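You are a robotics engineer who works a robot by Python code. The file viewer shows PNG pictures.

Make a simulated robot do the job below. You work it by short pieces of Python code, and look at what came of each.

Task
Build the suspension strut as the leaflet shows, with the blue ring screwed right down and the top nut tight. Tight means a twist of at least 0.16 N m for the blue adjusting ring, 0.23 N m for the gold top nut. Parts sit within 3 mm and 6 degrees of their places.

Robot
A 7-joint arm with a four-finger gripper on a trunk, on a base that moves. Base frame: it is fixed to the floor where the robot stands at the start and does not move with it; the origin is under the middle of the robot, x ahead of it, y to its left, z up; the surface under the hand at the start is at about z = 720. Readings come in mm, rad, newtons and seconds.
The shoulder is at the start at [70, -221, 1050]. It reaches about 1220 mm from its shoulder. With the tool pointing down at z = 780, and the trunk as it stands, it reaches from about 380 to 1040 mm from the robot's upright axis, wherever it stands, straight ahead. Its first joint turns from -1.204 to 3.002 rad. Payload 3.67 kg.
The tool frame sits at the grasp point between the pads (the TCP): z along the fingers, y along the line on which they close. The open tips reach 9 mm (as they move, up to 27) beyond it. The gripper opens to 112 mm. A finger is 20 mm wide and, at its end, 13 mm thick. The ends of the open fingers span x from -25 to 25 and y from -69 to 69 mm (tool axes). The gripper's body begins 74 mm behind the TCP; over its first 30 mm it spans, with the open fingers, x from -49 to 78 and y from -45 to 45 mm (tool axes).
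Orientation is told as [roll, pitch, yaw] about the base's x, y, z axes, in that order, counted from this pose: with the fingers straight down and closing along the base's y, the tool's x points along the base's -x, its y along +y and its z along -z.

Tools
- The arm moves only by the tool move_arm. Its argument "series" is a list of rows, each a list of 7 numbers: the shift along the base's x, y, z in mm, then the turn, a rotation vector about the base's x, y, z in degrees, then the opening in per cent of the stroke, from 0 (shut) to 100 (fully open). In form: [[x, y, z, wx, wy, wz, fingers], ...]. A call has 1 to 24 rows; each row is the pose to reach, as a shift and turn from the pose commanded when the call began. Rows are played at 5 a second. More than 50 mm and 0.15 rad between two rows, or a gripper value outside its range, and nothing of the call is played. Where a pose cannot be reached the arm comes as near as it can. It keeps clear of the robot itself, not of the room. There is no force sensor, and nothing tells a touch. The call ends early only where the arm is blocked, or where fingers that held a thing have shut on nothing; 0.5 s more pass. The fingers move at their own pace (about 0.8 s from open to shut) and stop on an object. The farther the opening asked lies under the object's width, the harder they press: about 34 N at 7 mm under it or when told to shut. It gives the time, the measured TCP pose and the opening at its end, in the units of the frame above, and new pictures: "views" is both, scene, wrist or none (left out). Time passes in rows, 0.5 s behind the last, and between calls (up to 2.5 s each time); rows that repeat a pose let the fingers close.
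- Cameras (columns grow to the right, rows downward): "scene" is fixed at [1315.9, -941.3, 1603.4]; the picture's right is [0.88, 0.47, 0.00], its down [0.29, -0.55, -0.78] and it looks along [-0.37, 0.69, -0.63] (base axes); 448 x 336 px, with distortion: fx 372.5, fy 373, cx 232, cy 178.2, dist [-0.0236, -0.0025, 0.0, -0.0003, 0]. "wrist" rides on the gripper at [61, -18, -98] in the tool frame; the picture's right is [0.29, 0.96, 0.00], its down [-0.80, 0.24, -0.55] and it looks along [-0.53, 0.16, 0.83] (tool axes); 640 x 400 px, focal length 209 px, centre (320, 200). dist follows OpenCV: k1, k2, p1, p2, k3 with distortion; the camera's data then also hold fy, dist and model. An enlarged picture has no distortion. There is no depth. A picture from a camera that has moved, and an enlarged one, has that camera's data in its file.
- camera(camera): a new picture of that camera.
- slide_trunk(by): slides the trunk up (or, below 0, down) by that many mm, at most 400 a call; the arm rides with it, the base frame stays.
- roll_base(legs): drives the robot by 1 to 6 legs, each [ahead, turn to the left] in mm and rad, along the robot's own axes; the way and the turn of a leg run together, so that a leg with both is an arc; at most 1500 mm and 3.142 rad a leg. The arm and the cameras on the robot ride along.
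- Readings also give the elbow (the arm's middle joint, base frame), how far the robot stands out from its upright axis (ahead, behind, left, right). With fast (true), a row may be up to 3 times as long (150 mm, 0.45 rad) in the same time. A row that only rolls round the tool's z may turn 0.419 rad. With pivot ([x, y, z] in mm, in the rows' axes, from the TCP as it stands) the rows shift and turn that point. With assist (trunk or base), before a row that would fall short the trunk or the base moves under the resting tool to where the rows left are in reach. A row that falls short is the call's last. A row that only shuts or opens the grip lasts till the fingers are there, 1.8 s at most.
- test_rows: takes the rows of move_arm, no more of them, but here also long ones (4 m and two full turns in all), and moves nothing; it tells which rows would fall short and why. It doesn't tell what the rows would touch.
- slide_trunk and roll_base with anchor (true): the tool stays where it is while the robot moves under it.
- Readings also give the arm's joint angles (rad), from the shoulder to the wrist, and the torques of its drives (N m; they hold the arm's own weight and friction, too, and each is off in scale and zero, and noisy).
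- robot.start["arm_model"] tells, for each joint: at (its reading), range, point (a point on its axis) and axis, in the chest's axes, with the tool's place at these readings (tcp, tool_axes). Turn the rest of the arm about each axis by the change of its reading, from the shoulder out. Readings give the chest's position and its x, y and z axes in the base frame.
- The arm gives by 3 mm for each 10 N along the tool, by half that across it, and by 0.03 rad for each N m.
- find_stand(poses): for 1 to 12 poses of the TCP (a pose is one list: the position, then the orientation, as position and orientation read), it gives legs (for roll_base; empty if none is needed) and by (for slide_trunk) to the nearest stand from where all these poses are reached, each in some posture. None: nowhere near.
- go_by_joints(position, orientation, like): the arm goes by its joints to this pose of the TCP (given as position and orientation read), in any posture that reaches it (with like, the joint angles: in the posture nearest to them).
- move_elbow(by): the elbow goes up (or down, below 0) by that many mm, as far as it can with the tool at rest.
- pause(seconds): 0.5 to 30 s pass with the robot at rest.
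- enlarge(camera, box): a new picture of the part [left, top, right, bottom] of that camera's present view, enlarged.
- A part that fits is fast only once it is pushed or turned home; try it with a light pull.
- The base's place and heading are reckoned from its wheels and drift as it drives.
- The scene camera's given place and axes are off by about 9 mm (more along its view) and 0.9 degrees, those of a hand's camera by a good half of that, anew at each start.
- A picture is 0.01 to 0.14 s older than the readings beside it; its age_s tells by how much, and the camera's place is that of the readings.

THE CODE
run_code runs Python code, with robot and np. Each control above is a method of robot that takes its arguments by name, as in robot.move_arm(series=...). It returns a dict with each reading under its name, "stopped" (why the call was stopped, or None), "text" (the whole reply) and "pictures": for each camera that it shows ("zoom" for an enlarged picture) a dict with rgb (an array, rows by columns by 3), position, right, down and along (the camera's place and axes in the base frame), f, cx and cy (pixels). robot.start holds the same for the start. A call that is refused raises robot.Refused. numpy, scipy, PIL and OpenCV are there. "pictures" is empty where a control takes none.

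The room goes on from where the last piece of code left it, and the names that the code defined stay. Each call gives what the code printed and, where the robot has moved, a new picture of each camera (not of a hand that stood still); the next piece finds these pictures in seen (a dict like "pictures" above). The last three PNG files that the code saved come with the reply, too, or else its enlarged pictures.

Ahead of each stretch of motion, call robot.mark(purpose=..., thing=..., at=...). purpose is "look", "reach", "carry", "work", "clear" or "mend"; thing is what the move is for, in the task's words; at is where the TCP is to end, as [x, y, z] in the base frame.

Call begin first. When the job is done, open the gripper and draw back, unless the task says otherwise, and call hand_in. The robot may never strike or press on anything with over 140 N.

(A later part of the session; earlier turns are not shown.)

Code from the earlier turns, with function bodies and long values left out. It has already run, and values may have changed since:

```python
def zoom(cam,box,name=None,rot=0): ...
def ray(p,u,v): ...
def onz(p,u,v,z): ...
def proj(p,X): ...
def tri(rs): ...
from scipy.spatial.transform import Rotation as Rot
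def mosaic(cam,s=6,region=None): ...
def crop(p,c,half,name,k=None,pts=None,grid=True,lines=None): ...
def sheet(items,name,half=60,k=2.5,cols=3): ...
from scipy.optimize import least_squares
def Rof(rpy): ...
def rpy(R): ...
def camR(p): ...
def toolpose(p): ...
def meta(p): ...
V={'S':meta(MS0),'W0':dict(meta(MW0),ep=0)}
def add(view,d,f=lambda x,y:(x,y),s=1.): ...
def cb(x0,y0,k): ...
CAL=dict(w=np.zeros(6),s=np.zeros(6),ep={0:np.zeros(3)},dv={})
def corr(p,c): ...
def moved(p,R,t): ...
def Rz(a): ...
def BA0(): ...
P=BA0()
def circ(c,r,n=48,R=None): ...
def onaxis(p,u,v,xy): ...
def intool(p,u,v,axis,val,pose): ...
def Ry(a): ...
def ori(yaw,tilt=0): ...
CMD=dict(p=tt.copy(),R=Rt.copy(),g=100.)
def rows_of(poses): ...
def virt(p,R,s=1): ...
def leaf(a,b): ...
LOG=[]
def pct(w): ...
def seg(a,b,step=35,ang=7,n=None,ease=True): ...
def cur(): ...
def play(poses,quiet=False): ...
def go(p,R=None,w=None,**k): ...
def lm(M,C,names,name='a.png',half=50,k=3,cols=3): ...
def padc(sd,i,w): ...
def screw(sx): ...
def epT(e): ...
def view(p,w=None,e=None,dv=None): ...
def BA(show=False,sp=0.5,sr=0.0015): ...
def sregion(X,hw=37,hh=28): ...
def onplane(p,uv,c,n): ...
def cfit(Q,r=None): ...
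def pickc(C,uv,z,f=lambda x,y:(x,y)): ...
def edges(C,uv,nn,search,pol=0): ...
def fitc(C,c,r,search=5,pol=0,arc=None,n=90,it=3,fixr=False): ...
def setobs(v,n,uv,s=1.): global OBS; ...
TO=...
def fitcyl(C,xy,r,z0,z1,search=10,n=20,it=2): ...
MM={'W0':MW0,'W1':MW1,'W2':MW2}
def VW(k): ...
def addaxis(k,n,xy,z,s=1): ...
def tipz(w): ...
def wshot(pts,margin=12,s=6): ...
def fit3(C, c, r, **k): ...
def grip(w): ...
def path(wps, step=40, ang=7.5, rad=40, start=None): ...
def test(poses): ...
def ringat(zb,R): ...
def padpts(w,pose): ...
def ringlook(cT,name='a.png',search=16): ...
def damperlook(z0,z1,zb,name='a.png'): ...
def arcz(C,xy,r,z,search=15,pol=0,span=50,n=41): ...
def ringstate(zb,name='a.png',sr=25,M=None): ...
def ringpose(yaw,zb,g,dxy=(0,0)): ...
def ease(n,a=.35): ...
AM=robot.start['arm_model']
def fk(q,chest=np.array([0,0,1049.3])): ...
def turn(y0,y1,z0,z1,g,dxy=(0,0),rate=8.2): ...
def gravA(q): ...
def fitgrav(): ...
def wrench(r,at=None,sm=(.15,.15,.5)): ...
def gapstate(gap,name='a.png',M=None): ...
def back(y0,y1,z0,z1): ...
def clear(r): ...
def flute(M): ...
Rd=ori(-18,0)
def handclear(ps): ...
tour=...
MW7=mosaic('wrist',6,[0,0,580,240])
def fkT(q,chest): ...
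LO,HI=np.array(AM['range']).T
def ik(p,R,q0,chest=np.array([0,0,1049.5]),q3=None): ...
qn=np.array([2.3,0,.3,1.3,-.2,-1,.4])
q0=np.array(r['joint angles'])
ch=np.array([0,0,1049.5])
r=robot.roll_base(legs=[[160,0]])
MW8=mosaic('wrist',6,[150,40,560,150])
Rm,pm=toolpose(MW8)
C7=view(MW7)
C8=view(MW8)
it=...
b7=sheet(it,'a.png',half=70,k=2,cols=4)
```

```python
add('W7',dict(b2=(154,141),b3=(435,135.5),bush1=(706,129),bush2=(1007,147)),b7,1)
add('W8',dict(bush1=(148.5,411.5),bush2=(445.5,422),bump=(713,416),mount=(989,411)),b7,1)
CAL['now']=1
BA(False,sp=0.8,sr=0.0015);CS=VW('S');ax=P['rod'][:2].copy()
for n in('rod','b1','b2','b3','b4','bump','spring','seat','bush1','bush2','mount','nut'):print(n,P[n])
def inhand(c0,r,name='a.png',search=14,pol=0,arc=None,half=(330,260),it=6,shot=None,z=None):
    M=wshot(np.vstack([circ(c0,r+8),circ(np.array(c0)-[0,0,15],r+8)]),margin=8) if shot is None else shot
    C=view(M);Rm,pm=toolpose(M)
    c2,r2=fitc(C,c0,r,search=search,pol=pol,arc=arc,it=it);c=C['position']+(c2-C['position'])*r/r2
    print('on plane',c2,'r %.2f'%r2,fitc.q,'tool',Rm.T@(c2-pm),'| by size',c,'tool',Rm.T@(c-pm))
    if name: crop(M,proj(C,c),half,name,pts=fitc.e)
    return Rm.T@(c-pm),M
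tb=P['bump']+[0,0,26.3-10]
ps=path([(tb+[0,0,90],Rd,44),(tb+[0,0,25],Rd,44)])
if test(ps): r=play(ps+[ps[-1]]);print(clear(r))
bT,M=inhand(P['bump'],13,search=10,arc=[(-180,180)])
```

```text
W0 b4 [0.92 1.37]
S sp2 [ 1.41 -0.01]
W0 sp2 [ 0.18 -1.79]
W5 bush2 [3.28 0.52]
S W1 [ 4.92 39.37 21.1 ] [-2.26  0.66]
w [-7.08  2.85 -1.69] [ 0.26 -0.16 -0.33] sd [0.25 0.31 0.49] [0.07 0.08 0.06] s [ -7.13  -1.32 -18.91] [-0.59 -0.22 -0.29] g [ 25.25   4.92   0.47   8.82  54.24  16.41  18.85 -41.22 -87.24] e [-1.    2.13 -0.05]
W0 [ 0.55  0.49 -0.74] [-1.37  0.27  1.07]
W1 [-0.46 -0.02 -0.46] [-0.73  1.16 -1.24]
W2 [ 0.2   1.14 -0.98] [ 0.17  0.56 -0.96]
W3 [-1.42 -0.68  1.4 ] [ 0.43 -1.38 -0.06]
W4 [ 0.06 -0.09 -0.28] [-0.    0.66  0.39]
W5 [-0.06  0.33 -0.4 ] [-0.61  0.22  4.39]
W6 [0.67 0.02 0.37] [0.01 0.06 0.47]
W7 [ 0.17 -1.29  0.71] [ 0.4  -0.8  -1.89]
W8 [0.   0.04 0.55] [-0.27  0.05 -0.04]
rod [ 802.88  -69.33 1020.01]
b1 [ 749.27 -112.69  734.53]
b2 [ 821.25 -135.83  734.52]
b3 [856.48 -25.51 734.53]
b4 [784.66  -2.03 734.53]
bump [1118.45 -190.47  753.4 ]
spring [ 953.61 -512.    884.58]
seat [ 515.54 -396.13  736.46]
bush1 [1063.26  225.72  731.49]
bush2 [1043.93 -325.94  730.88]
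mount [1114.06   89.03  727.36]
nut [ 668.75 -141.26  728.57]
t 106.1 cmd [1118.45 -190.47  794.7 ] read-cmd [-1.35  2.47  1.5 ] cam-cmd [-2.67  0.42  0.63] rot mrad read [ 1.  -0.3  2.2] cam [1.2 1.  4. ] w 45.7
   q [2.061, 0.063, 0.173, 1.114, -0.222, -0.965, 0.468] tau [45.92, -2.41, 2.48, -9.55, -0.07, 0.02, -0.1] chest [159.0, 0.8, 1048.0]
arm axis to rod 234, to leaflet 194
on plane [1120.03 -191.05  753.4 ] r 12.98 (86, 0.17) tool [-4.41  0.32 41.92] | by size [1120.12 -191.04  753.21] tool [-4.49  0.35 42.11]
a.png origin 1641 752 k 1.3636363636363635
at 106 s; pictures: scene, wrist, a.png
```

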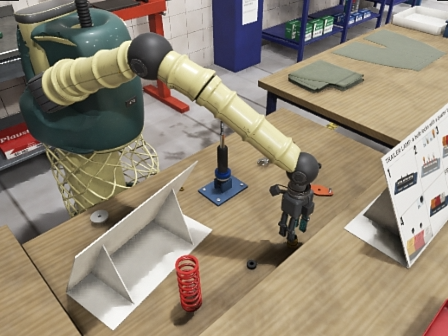

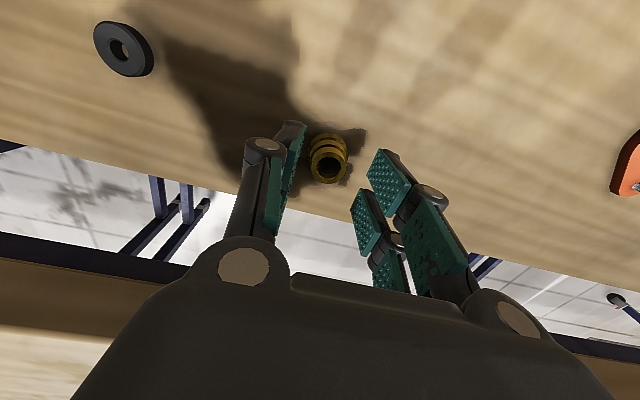

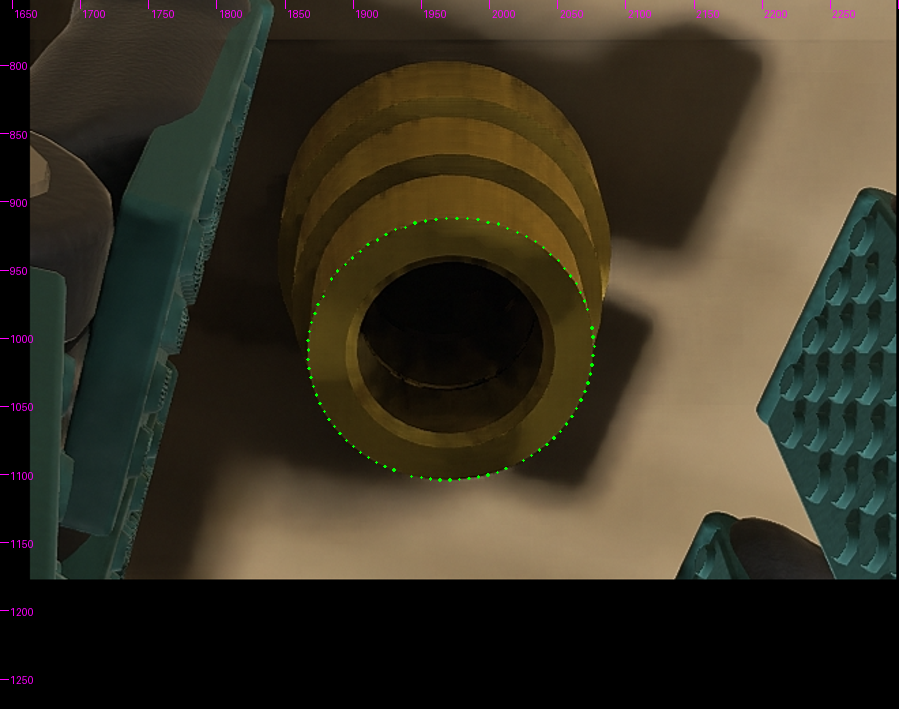

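```python
def take(T,zt,w0,w1,hold=3):
    p=CMD['p']+CMD['R']@(np.array(T)-[0,0,zt]);ps=path([(p+[0,0,0.45*(CMD['p'][2]-p[2])],None,None),(p,None,w0)],step=12,rad=6)
    return play(ps+[(p,CMD['R'],pct(w1))]*hold)
CMD['p']=CMD['p']+[-2,1,.7]
r=take(bT,17.2,38,14)
bT,M=inhand(CMD['p']+CMD['R']@[0,0,17.2],9.6,search=8)
```

```text
t 108.3 cmd [1120.82 -190.52  770.49] read-cmd [ 0.58 -0.58  1.71] cam-cmd [ 0.61 -1.39  1.94] rot mrad read [-0.3  2.2  4.2] cam [1.8 2.5 3.7] w 23.4
   q [2.019, 0.061, 0.171, 1.082, -0.22, -0.956, 0.461] tau [44.86, -2.28, 3.21, -9.14, -0.1, -0.01, -0.01] chest [159.0, 0.7, 1048.0]
on plane [1121.09 -191.09  753.29] r 9.28 (81, 0.75) tool [ 0.52  0.66 19.15] | by size [1123.21 -190.87  749.16] tool [-1.44  1.52 23.28]
a.png origin 1665 803 k 1.3636363636363635
at 108 s; pictures: scene, wrist, a.png
```

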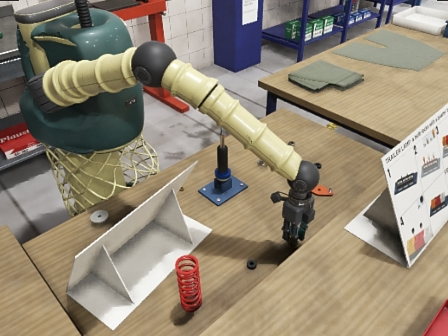

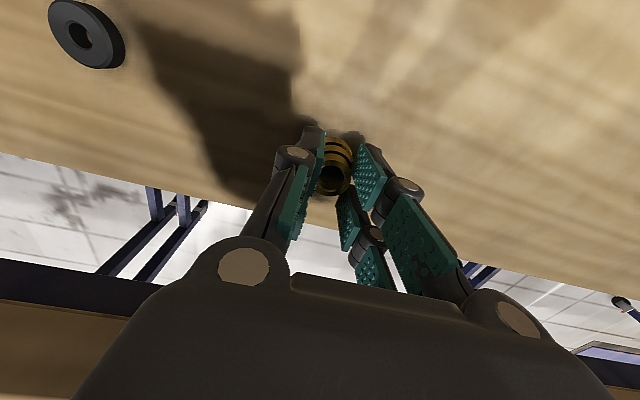

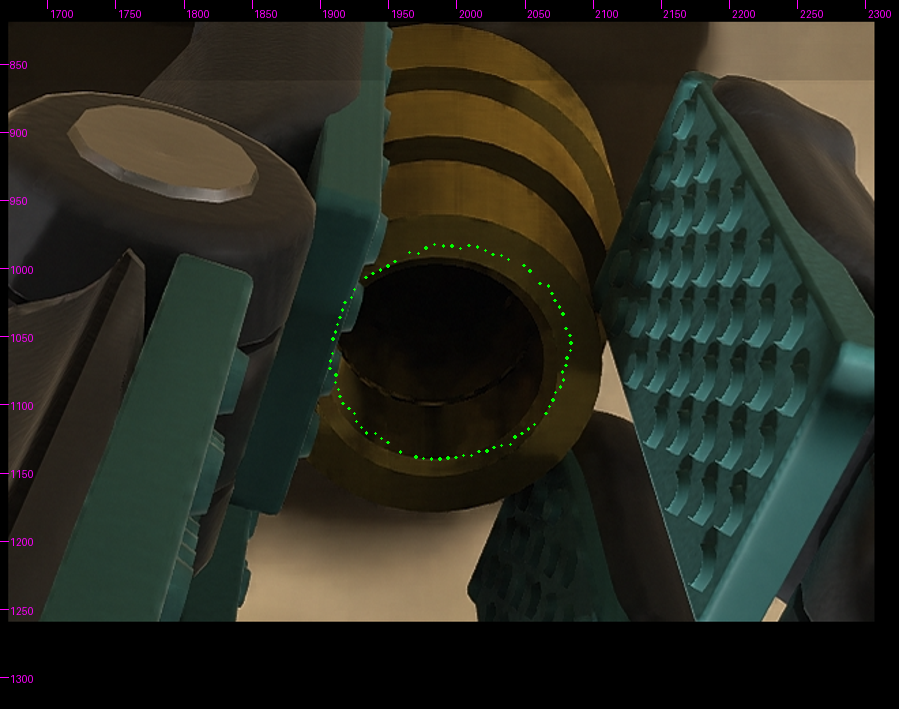

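```python
Rm,pm=toolpose(M);bT,_=inhand(pm+Rm@[0,0,18.5],13,search=8,arc=[(-200,20)],shot=M,name=None)
def lift(wps,rad=60,step=40):
    s=(CMD['p']+[0,0,7],CMD['R'],CMD['g'])
    return [(CMD['p']+[0,0,2],CMD['R'],CMD['g']),s]+path(wps,start=s,rad=rad,step=step)
robot.mark(purpose='carry',thing='yellow bump stop',at=[*ax.tolist(),963])
ps=lift([(CMD['p']+[0,0,110],None,None),([ax[0]+110,ax[1]-40,1110],None,None),([*ax,1086],None,None)],rad=[50,70])
if test(ps): r=play(ps+[ps[-1]]);print(clear(r))
def axlook():
    M=wshot(np.vstack([circ([*ax,805],32),circ([*ax,1020],25),circ(CMD['p']-[0,0,15],22),P['b1'],P['b4']]),margin=6);C=view(M);Rm,pm=toolpose(M)
    return M,C,Rm,pm
M,C,Rm,pm=axlook()
pts=np.vstack([circ([*ax,z],r) for z,r in [(1020,4),(960.5,7.8),(911,13),(906,17.85),(804.5,28.7)]]+[P['b1'],P['b4']])
crop(M,proj(C,[*ax,960]),(420,480),'a.png',k=1.1,pts=proj(C,pts))
```

```text
on plane [1122.16 -192.22  753.94] r 13.11 (83, 0.44) tool [-0.84 -0.09 18.5 ] | by size [1121.63 -192.27  754.96] tool [-0.34 -0.3  17.47]
t 112.4 cmd [ 802.88  -69.33 1086.  ] read-cmd [0.32 0.83 0.8 ] cam-cmd [-0.71 -1.03  0.79] rot mrad read [1.6 1.6 4.2] cam [4.  3.3 2.9] w 23.4
   q [2.864, 0.003, 0.304, 1.881, -0.099, -0.997, 0.66] tau [22.6, 1.74, 2.43, -10.11, -0.15, -0.16, -0.16] chest [159.2, 0.7, 1048.3]
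arm axis to rod 290, to leaflet 374
a.png origin 1546 314 k 1.1
at 112 s; pictures: scene, wrist, a.png
```

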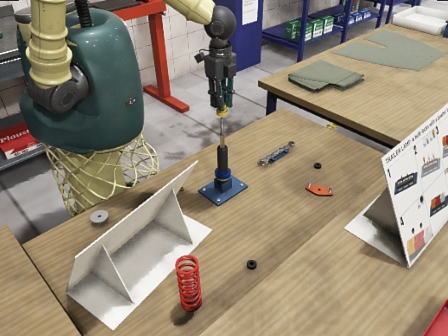

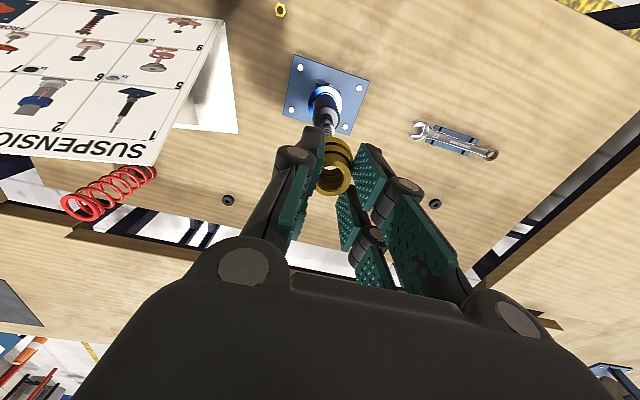

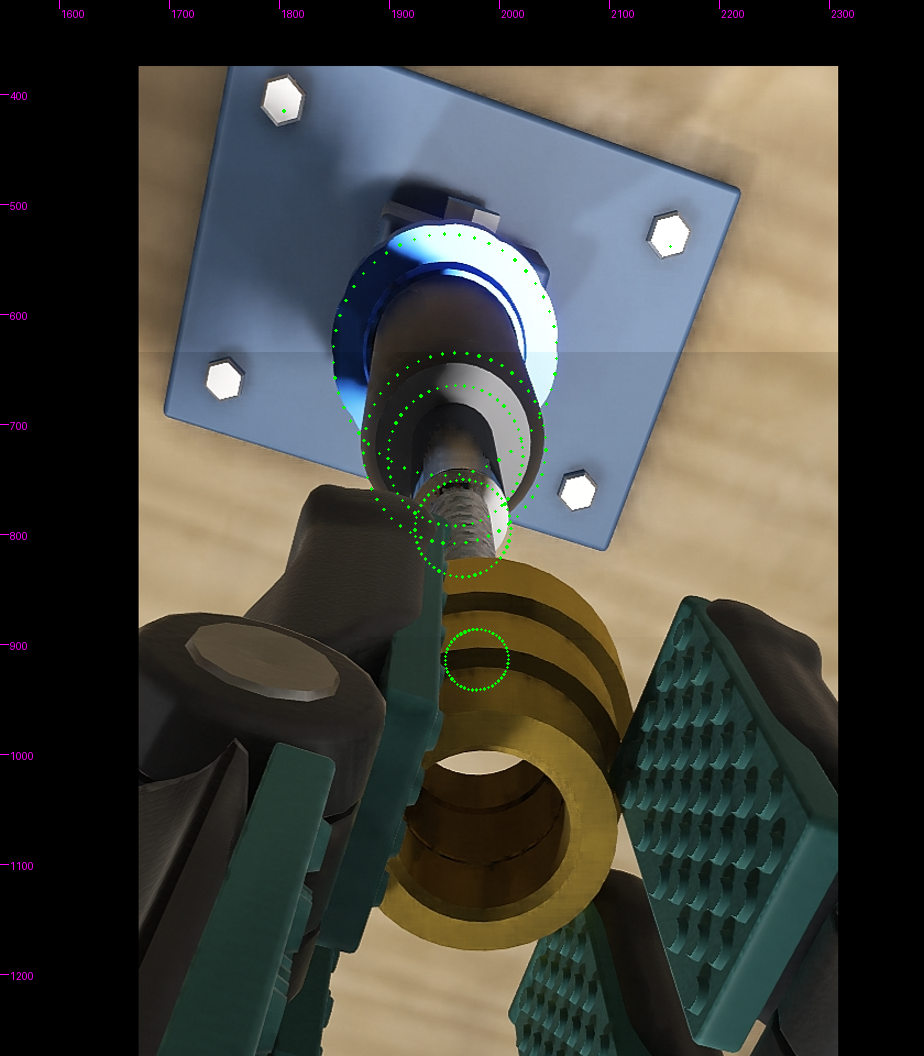

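```python
MW9=mosaic('wrist',6,[50,0,500,235]);MM['W9']=MW9;V['W9']=dict(meta(MW9),ep=1);C9=view(MW9)
b9=lm(MW9,C9,['b1','b2','b3','b4','nut','bush1','bush2','leafTL','sp1'],half=55,k=2.6)
def sshot(c,hw=37,hh=40):
    M=mosaic('scene',6,sregion(c,hw,hh));return dict(VW('S'),rgb=M['rgb'])
Sx=sshot([*ax,1100],40,55)
Rm,pm=toolpose(MW9)
crop(Sx,proj(Sx,[*ax,1090]),(130,220),'b.png',k=2.5,pts=proj(Sx,np.vstack([circ(pm+Rm@[-.5,-.2,51],16.7),pm+Rm@screw(1)(CAL['g']),pm+Rm@screw(-1)(CAL['g'])])))
c,r_=fitc(C9,P['spring'],28.3,14,arc=[(90,270)],it=5);print(c,r_,fitc.q)
crop(MW9,proj(C9,P['spring']),200,'c.png',k=2,pts=fitc.e)
```

```text
b.png origin 1198 365 k 2.5
[ 951.74 -511.57  884.58] 28.358153570165605 (90, 0.18)
c.png origin 277 1058 k 2
at 112 s; pictures: a.png, b.png, c.png
```

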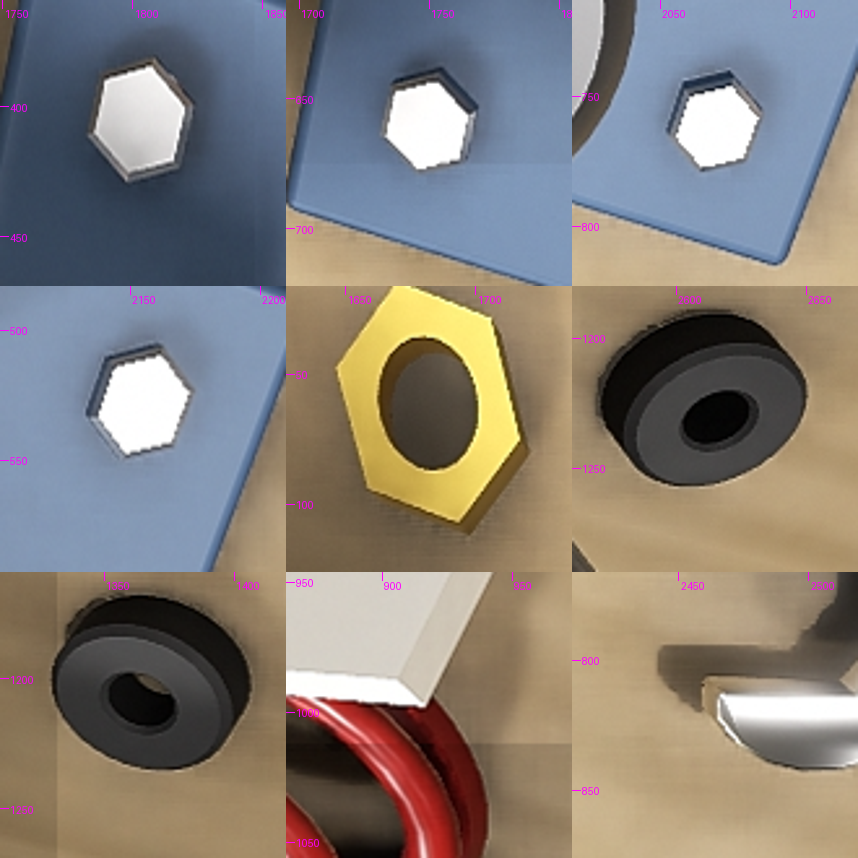

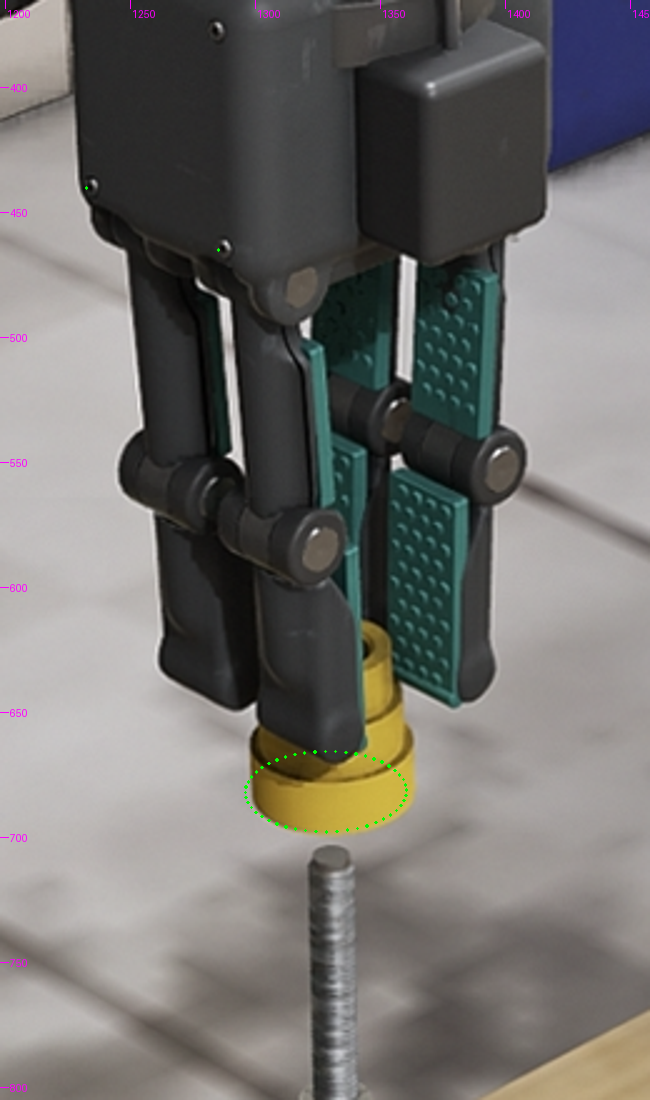

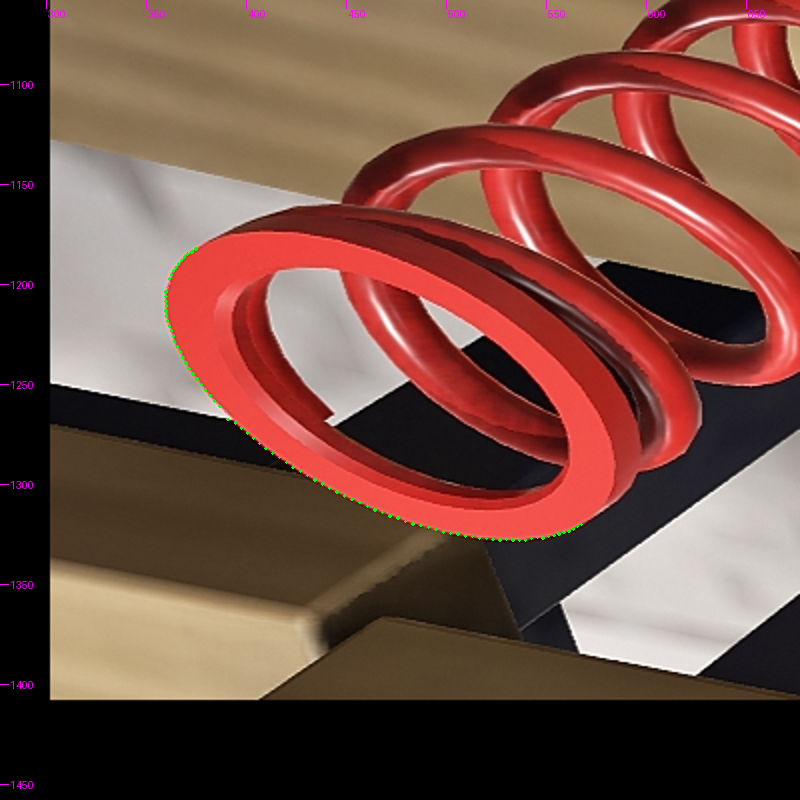

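```python
setobs('W9','spring',proj(C9,c),1.2)
add('W9',dict(b1=(140,118),b2=(427.5,126),b3=(716.5,127.5),b4=(143,403),nut=(428,403),bush1=(719,421),bush2=(139,700),leafTL=(426,706)),b9,.8)
f=cb(1198,365,2.5)
TO+=[('S','W9',screw(1),*f(90.5,186),.7),('S','W9',screw(-1),*f(224.5,248.5),.7),('S','W9',padc(1,3,23.4),*f(457,708),1.5)]
BA(False,sp=0.8,sr=0.0018);CS=VW('S');ax=P['rod'][:2].copy()
for n in('rod','spring','seat','bush1','bush2','mount','nut'):print(n,P[n])
def tp(k):
    R,t=toolpose(V[k]);d=CAL['dv'][k];return Rot.from_rotvec(d[3:]).as_matrix()@R,t+d[:3]
R9,t9=tp('W9');print('tool',t9,t9-CMD['p'],'bump bottom - axis',(t9+R9@[-.5,-.2,51])-P['rod'])
Sx=dict(CS,rgb=Sx['rgb']);xy,r_,q=fitcyl(Sx,ax,16.7,1037,1044,search=5,n=8);print(xy-ax,r_,q)
xy,r_,q=fitcyl(Sx,ax,4.75,995,1015,search=5,n=20);print(xy-ax,r_,q)
C9=VW('W9');print(fitc(C9,[*ax,960.5],7.8,5,arc=[(-90,90)]),fitc(C9,[*ax,804.5],28.7,5,arc=[(-90,90)]))
print(arcz(VW('W3'),ax,7.8,960.5,12),arcz(VW('W2'),ax,7.8,960.5,12),fitcyl(VW('W3'),ax,7.8,920,955))
```

```text
S leafTL [1.62 0.88]
S sp2 [1.34 0.03]
W0 sp2 [ 0.18 -1.71]
W3 b3 [-0.49  1.82]
W5 bush2 [2.55 0.09]
W5 bump [-1.59 -0.14]
S W1 [ 4.93 39.45 21.21] [-2.21  0.88]
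w [-7.1   2.77 -1.87] [ 0.22 -0.15 -0.36] sd [0.25 0.31 0.48] [0.07 0.08 0.06] s [ -6.66   0.29 -20.17] [-0.53 -0.27 -0.3 ] g [ 25.29   4.93   0.55   8.81  54.41  16.11  18.93 -41.22 -87.33] e [-1.88  1.11 -0.01]
W0 [ 0.55  0.38 -0.68] [-1.43  0.71  1.16]
W1 [-0.49 -0.02 -0.48] [-0.82  1.63 -1.36]
W2 [ 0.16  1.22 -1.16] [-0.14  0.96 -0.93]
W3 [-1.5  -0.59  1.08] [ 0.35 -1.32 -0.22]
W4 [ 0.05 -0.1  -0.27] [0.04 0.9  0.34]
W5 [ 0.13  0.25 -0.43] [-0.1   0.65  4.51]
W6 [0.61 0.1  0.37] [0.2  0.19 1.12]
W7 [ 0.13 -1.3   0.79] [ 0.76 -1.28 -2.52]
W8 [-0.31 -0.1   0.91] [-0.63  0.64 -0.08]
W9 [ 0.32  0.14 -0.08] [-1.24 -3.    0.24]
rod [ 802.09  -69.82 1020.02]
spring [ 953.86 -513.3   884.68]
seat [ 514.86 -397.27  736.58]
bush1 [1062.72  225.84  731.29]
bush2 [1043.62 -326.87  730.61]
mount [1113.62   88.99  727.13]
nut [ 668.04 -141.88  728.11]
tool [ 802.48  -70.21 1086.71] [-0.4  -0.88  0.71] bump bottom - axis [ 0.79 -0.59 15.68]
[0.5  0.29] 16.89 [0. 0.]
[-0.06 -0.03] 4.68 [0.   0.13]
(array([801.84, -69.94, 960.5 ]), np.float64(7.937310899448754)) (array([802.16, -69.64, 804.5 ]), np.float64(28.99871883487951))
(np.float64(959.8738666826932), np.float64(0.024139581626855033)) (np.float64(960.1774266237018), np.float64(0.11026154365765706)) (array([802.09, -69.87]), np.float64(7.77), array([0.04, 0.02]))
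at 112 s; pictures: none, as the robot has not moved
```

```python
def lateral(C,xy):
    d=np.array(xy)-C['position'][:2];d/=np.linalg.norm(d);return np.array([-d[1],d[0]])
def offset(partT,rp,dz0,dz1,wref,names=('a.png','b.png')):
    # partT: bottom centre of the part in the tool; scene: its outline between dz0..dz1 above that; wref: (z,r,arc) circle on the strut for the wrist camera
    z,rr,arc=wref
    M=wshot(np.vstack([circ([*ax,z],rr+6),circ(CMD['p']-[0,0,20],22)]),margin=6);C=view(M);Rm,pm=toolpose(M);b=pm+Rm@partT
    c,r2=fitc(C,[*ax,z],rr,14,arc=arc,it=6);E=fitc.e;ow=b[:2]-c[:2]
    Sx=sshot(b,37,28);xy,r3,q=fitcyl(Sx,ax,rp,b[2]+dz0,b[2]+dz1,search=6,n=8,it=3)
    n1,n2=lateral(C,ax),lateral(Sx,ax);o=np.linalg.solve([n1,n2],[n1@ow,n2@(xy-ax)])
    print('bottom z %.1f'%b[2],'wrist',ow,'r %.2f'%r2,fitc.q,'| scene lat %.2f r %.2f'%(n2@(xy-ax),r3),q,'| combined',o)
    crop(M,proj(C,[*ax,(z+b[2])/2+10]),(330,300),names[0],pts=E);crop(Sx,proj(Sx,b),90,names[1],k=4,pts=fitcyl.e)
    return o
p=CMD['p']+[-.9,.5,0]
r=play([(np.r_[p[:2],z],Rd,CMD['g']) for z in(1081,1073,1063,1050,1036,1024,1017,1015)])
o=offset(np.array([-.5,-.2,51]),16.9,2,9,(804.5,29,[(-100,100)]))
```

```text
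t 114.2 cmd [ 801.98  -68.83 1015.  ] read-cmd [ 2.32 -0.17 -0.1 ] cam-cmd [ 0.89 -2.42 -0.58] rot mrad read [1.6 1.6 4.2] cam [2.6 4.3 3.6] w 23.4
   q [2.789, -0.012, 0.297, 1.946, -0.117, -0.857, 0.674] tau [25.73, 2.08, 1.37, -9.93, -0.14, -0.09, 0.01] chest [159.1, 0.7, 1048.1]
bottom z 963.4 wrist [0.79 0.07] r 28.98 (87, 0.26) | scene lat -0.88 r 16.97 [0. 0.] | combined [0.96 0.09]
a.png origin 1641 496 k 1.3636363636363635
b.png origin 1242 710 k 4
at 114 s; pictures: scene, wrist, a.png, b.png
```

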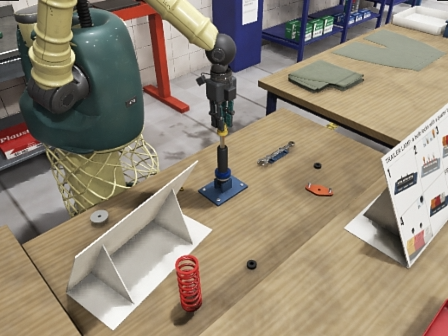

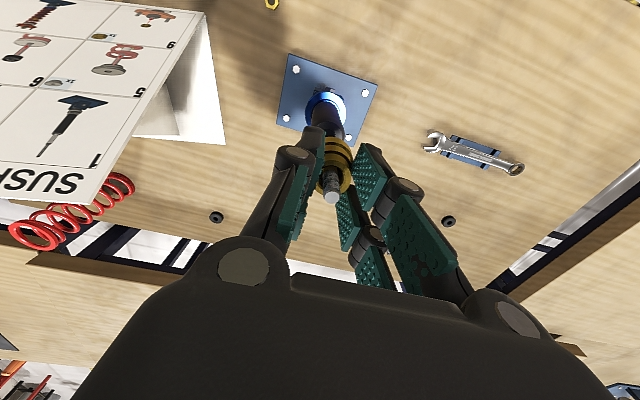

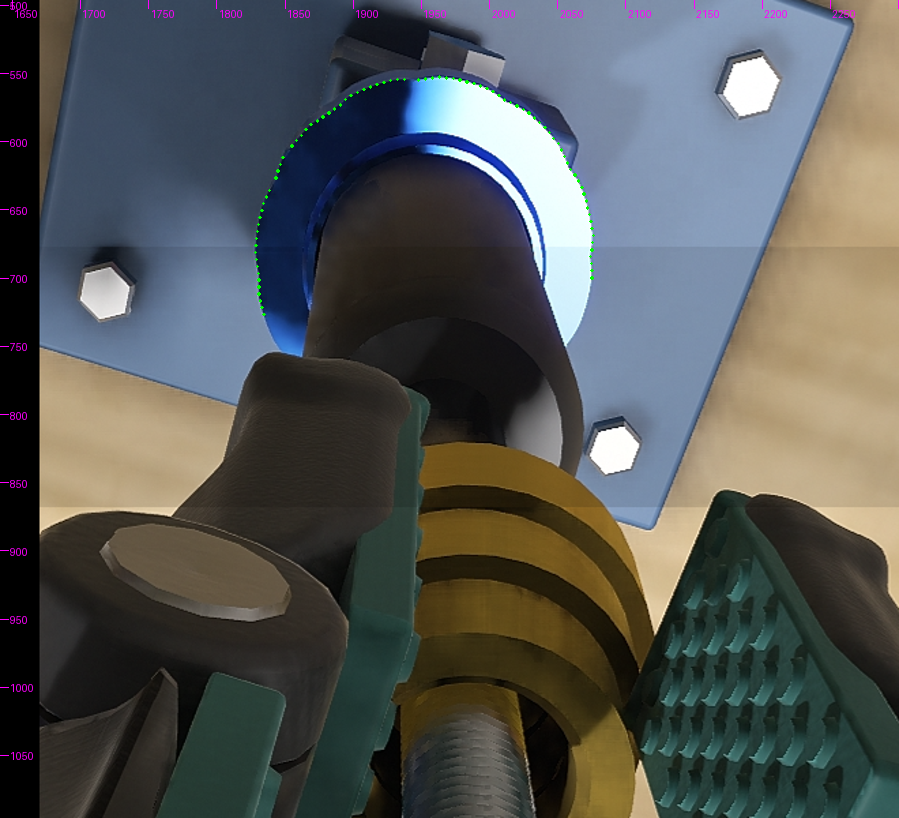

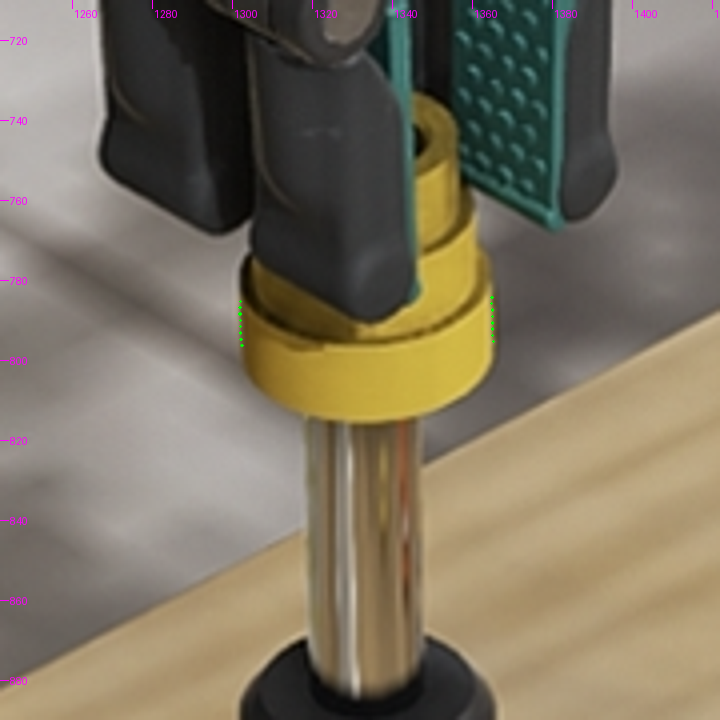

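```python
p=CMD['p']-[o[0],o[1],0]
r=play([(np.r_[p[:2],z],Rd,CMD['g']) for z in(1014,1012,1009,1005,998,989,980,972,966,962.5,960.5)]);print(wrench(r))
def sview(zc,circs,name='b.png',half=110,k=4):
    Sx=sshot([*ax,zc],37,28)
    crop(Sx,proj(Sx,[*ax,zc]),half,name,k=k,pts=proj(Sx,np.vstack([circ([*ax,z],r_,36) for z,r_ in circs])));return Sx
Sx=sview(930,[(910.3,16.9)])
print(arcz(Sx,ax,16.9,910.3,5),arcz(VW('W2'),ax,15,910.5,15,span=25),fitc(VW('W9'),[*ax,910.3],15,6,arc=[(10,110)]))
```

```text
t 116.5 cmd [801.02 -68.92 960.5 ] read-cmd [ 1.78 -0.08  0.3 ] cam-cmd [ 1.44 -2.28  0.21] rot mrad read [-2.9  0.9  5.2] cam [0.3 1.3 4.8] w 23.4
   q [2.726, -0.038, 0.284, 1.984, -0.12, -0.75, 0.675] tau [24.6, 2.43, 1.96, -7.32, 0.19, -0.05, -0.05] chest [158.9, 0.7, 1048.2]
[ 0.45 -1.59  3.86 -0.06 -0.02  0.03]
b.png origin 1223 740 k 4
(np.float64(909.4642657844116), np.float64(4.661160346586257e-12)) (np.float64(909.4250866573635), np.float64(0.027630486655539244)) (array([801.88, -69.9 , 910.3 ]), np.float64(14.94172410078606))
at 117 s; pictures: scene, wrist, b.png
```

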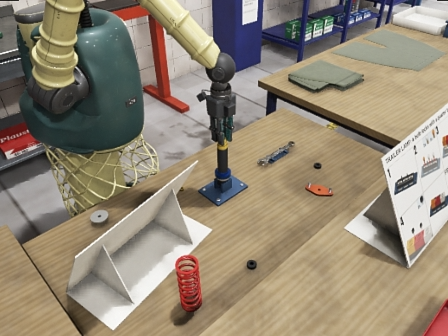

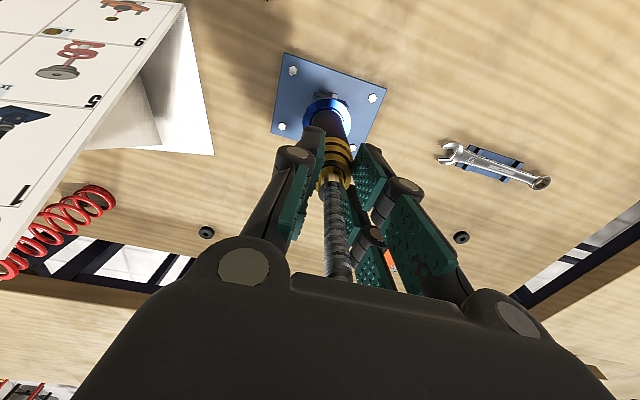

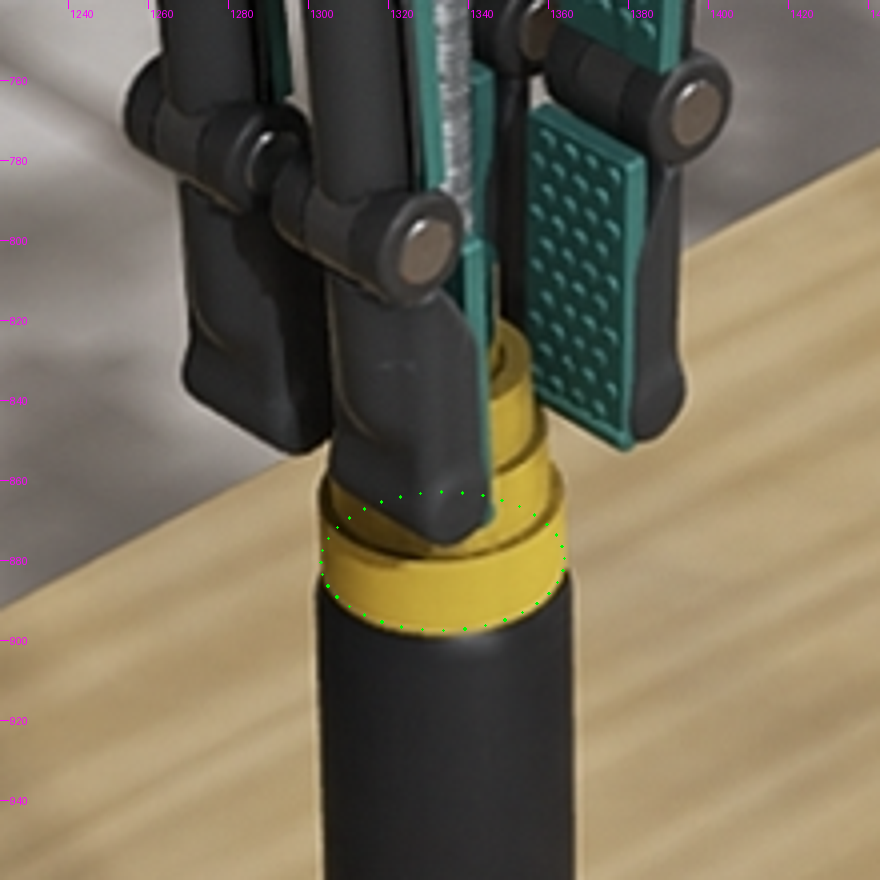

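```python
def release(w,zup,thing,nxt,at,wps,rad,step=40):
    robot.mark(purpose='clear',thing=thing,at=[*CMD['p'][:2].tolist(),zup])
    s0=(CMD['p'].copy(),CMD['R'],pct(w));r=play([s0],quiet=True)
    if r['grip_width']<w-4: r=play([s0],quiet=True)
    assert r['grip_width']>w-4,r['text']
    robot.mark(purpose='reach',thing=nxt,at=list(map(float,at)))
    ps=path([([*CMD['p'][:2],zup],None,None)]+wps,rad=rad,step=step)
    print('min hand clearance to leaflet',min(h[1] for h in handclear(ps)))
    assert test(ps)
    r=play(ps+[ps[-1]]);print(clear(r));return r
sp=P['spring']
r=release(40,1095,'yellow bump stop','red spring',sp+[0,0,-4],[([sp[0],sp[1]+15,1065],None,78),(sp+[0,0,38],None,78)],[45,70])
sT,M=inhand(sp,28.3,search=20,arc=[(70,290)])
```

```text
min hand clearance to leaflet 65
t 122.2 cmd [ 953.86 -513.3   922.68] read-cmd [ 1.84 -1.8   0.92] cam-cmd [ 1.57 -1.14 -0.09] rot mrad read [-3.5 -1.   3.2] cam [-0.9 -1.5  2.8] w 77.2
   q [2.475, 0.466, -0.052, 1.48, -0.401, -0.963, 0.209] tau [34.62, -14.38, 4.85, -9.38, -0.21, -0.02, 0.05] chest [160.1, -0.1, 1049.4]
arm axis to rod 478, to leaflet 218
on plane [ 956.55 -513.79  884.68] r 28.51 (90, 0.13) tool [-0.81  0.98 37.91] | by size [ 956.09 -513.83  885.7 ] tool [-0.38  0.8  36.9 ]
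a.png origin 1657 742 k 1.3636363636363635
at 122 s; pictures: scene, wrist, a.png
```

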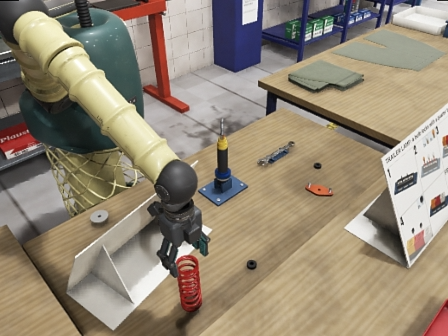

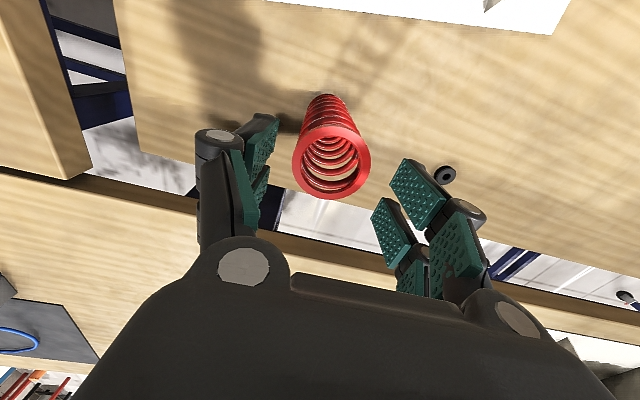

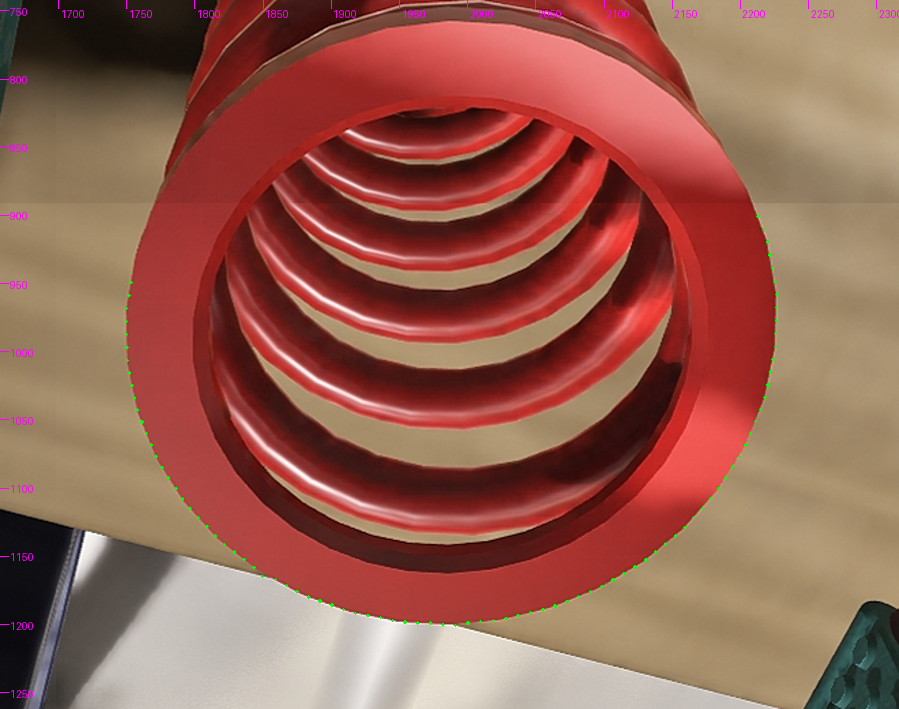

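```python
r=take([-.6,.85,37.5],-5,72,44,hold=4)
Rm,pm=LOG[-1]['cam'][1],LOG[-1]['cam'][0]
sT,M=inhand(pm+Rm@[0,0,-5],28.45,search=16,arc=[(-170,20)])
assert 52<r['grip_width']<59
robot.mark(purpose='carry',thing='red spring',at=[*ax.tolist(),963.5])
ps=lift([([950,-500,1090],None,None),([900,-260,1215],None,None),([*ax,1196],None,None)],rad=[110,90])
if test(ps): r=play(ps+[ps[-1]]);print(clear(r))
Sx=sshot([*ax,1110],40,58);Rm,pm=LOG[-1]['cam'][1],LOG[-1]['cam'][0]
crop(Sx,proj(Sx,[*ax,1105]),(130,220),'b.png',k=2.5,pts=proj(Sx,np.vstack([circ([*ax,pm[2]-159],28.4),circ([*ax,pm[2]+5],28.4)])))
```

```text
t 124.7 cmd [ 954.69 -512.68  880.18] read-cmd [ 1.01 -0.02 -0.28] cam-cmd [-0.17 -0.9   0.59] rot mrad read [-1.   0.3  3.2] cam [-0.1  3.6  2.5] w 56.1
   q [2.424, 0.469, -0.054, 1.492, -0.401, -0.904, 0.209] tau [34.59, -14.06, 6.04, -9.04, -0.21, -0.11, -0.08] chest [160.1, -0.2, 1049.4]
on plane [ 954.88 -514.57  885.77] r 29.52 (79, 0.68) tool [-0.63 -0.84 -5.  ] | by size [ 952.61 -514.73  889.27] tool [ 1.5  -1.7  -8.49]
a.png origin 1657 932 k 1.3636363636363635
t 129.5 cmd [ 802.09  -69.82 1196.  ] read-cmd [ 2.71 -1.58  0.9 ] cam-cmd [ 1.81 -2.69  1.18] rot mrad read [-0.3  2.2  3.2] cam [-0.1  1.9  2. ] w 56.1
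   q [2.948, 0.003, 0.297, 1.742, -0.065, -1.216, 0.628] tau [23.74, 2.67, 2.29, -12.66, -0.14, -0.13, -0.16] chest [160.4, 0.1, 1048.9]
arm axis to rod 400, to leaflet 472
b.png origin 1197 338 k 2.5
at 129 s; pictures: scene, wrist, a.png, b.png
```

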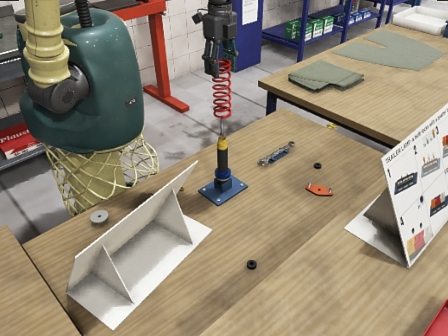

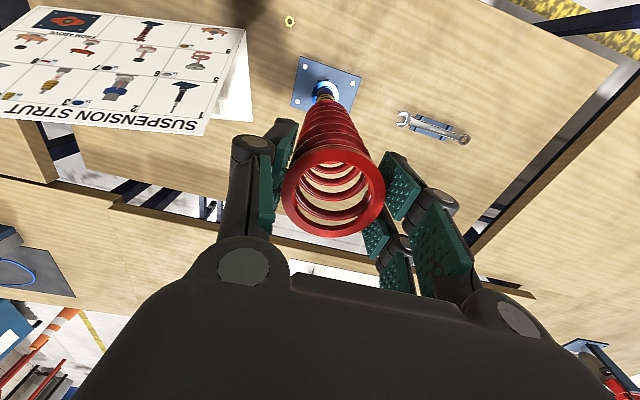

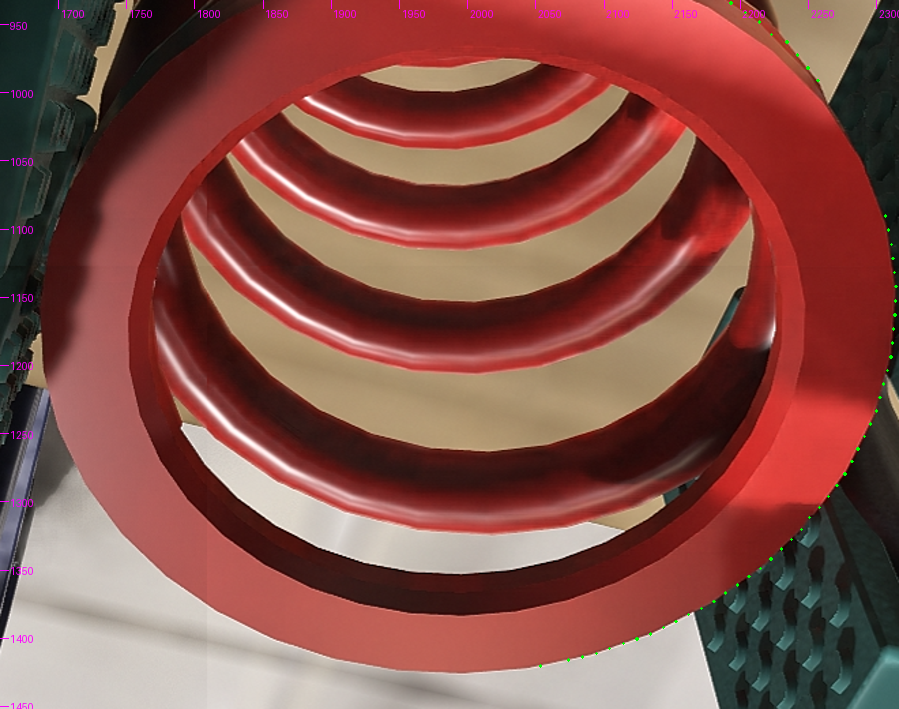

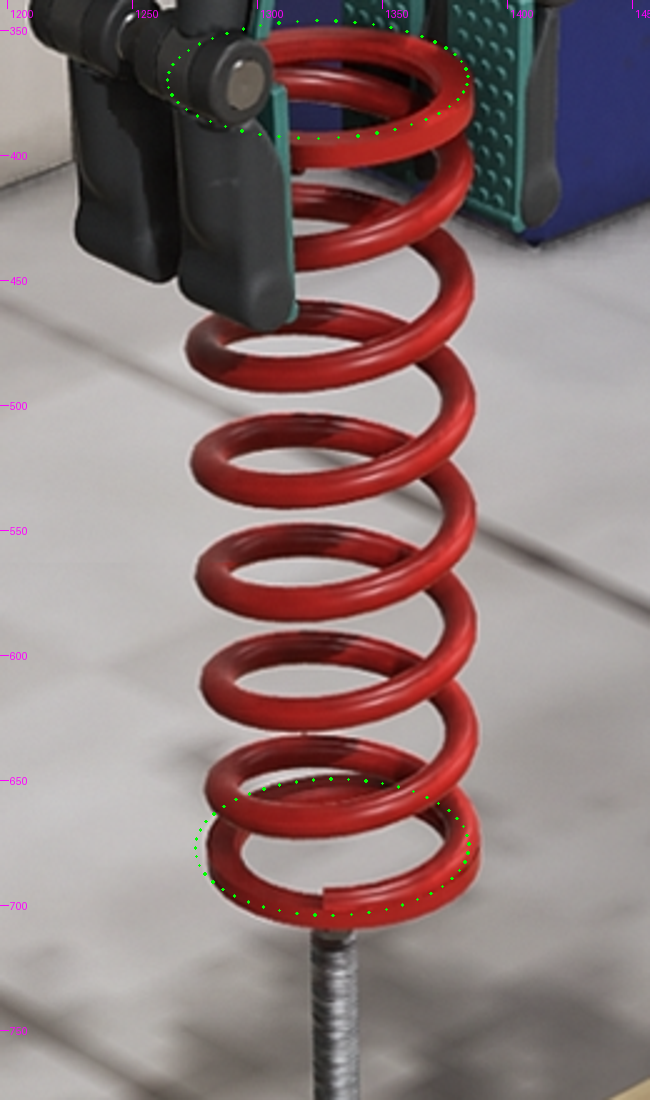

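```python
M=wshot(np.vstack([circ([*ax,805],36),circ(CMD['p']+[0,0,5],32)]),margin=6);C=view(M);Rm,pm=toolpose(M)
ct,rt=fitc(C,pm+Rm@[0,0,-4.3],28.45,12,arc=[(100,290)],it=5);E=[fitc.e];print('top',ct,rt,fitc.q,Rm.T@(ct-pm))
cb_,rb=fitc(C,pm+Rm@[0,0,160],28.45,10,arc=[(-60,60)],it=5,fixr=True);E+=[fitc.e];print('bot',cb_,rb,fitc.q,Rm.T@(cb_-pm))
cr,rr_=fitc(C,[*ax,804.5],29,10,arc=[(-90,90)],it=5);E+=[fitc.e];print('ring',cr,rr_,fitc.q)
crop(M,proj(C,pm-[0,0,70]),(400,520),'a.png',k=1,pts=np.vstack(E))
xy,r3,q=fitcyl(Sx,ax+[2,1],28.4,1037,1040,search=4,n=6,it=3);print(xy-ax,r3,q,lateral(Sx,ax)@(xy-ax))
cs,rs=fitc(Sx,[*ax,1201],28.4,5,arc=[(90,200)],fixr=True);print(cs,fitc.q,lateral(Sx,ax)@(cs[:2]-ax))
print('wrist: foot',cb_[:2]-cr[:2],'top',ct[:2]-cr[:2],lateral(Sx,ax))
```

```text
top [ 805.39  -72.42 1201.48] 28.62708123156921 (90, 0.25) [-1.39  0.55 -4.3 ]
bot [ 804.46  -74.56 1037.18] 28.449972281053117 (55, 0.93) [ -1.46  -1.67 160.  ]
ring [803.4  -71.29 804.5 ] 28.947472722536975 (89, 0.26)
a.png origin 1573 380 k 1
[2.11 1.06] 28.4 [0.06 0.  ] -2.36144190158018
[ 803.08  -69.2  1201.  ] (89, 0.22) -1.1741478193755859
wrist: foot [ 1.07 -3.28] top [ 2.   -1.13] [-0.87 -0.5 ]
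at 129 s; pictures: a.png
```

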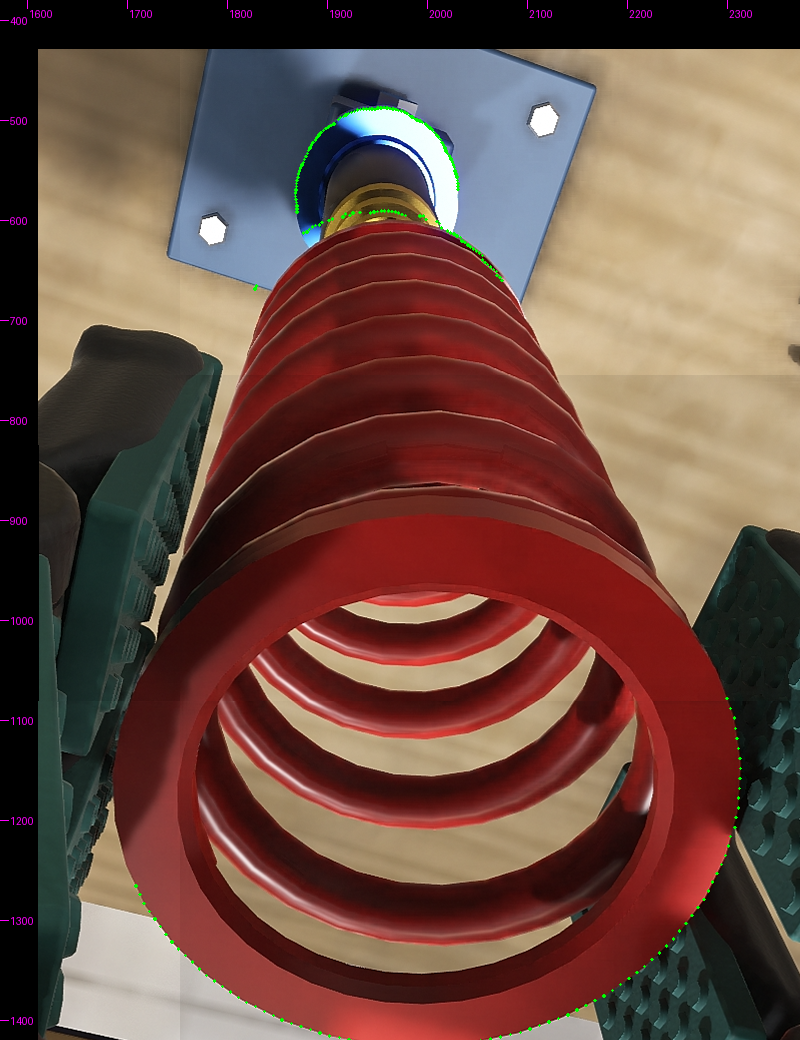

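```python
def redv(C):
    I=C['rgb'].astype(np.float32);m=np.clip(((I[...,0]-np.maximum(I[...,1],I[...,2]))/(I[...,0]+10)-.3)*5,0,1)
    return dict(C,rgb=np.repeat((m*255).astype(np.uint8)[...,None],3,2))
cb_,rb=fitc(redv(C),pm+Rm@[-4,0,160],28.45,12,arc=[(-62,62)],it=5,fixr=True,pol=-1);print('bot',cb_,rb,fitc.q,Rm.T@(cb_-pm));footT=Rm.T@(cb_-pm)
print('wrist: foot',cb_[:2]-cr[:2],'top',ct[:2]-cr[:2])
crop(M,proj(C,cb_),(200,160),'a.png',k=2.2,pts=fitc.e)
```

```text
bot [ 806.43  -71.85 1037.17] 28.4499230706439 (85, 0.29) [ -2.5    1.52 160.  ]
wrist: foot [ 3.03 -0.57] top [ 2.   -1.13]
a.png origin 1763 596 k 2.2
at 129 s; pictures: a.png
```

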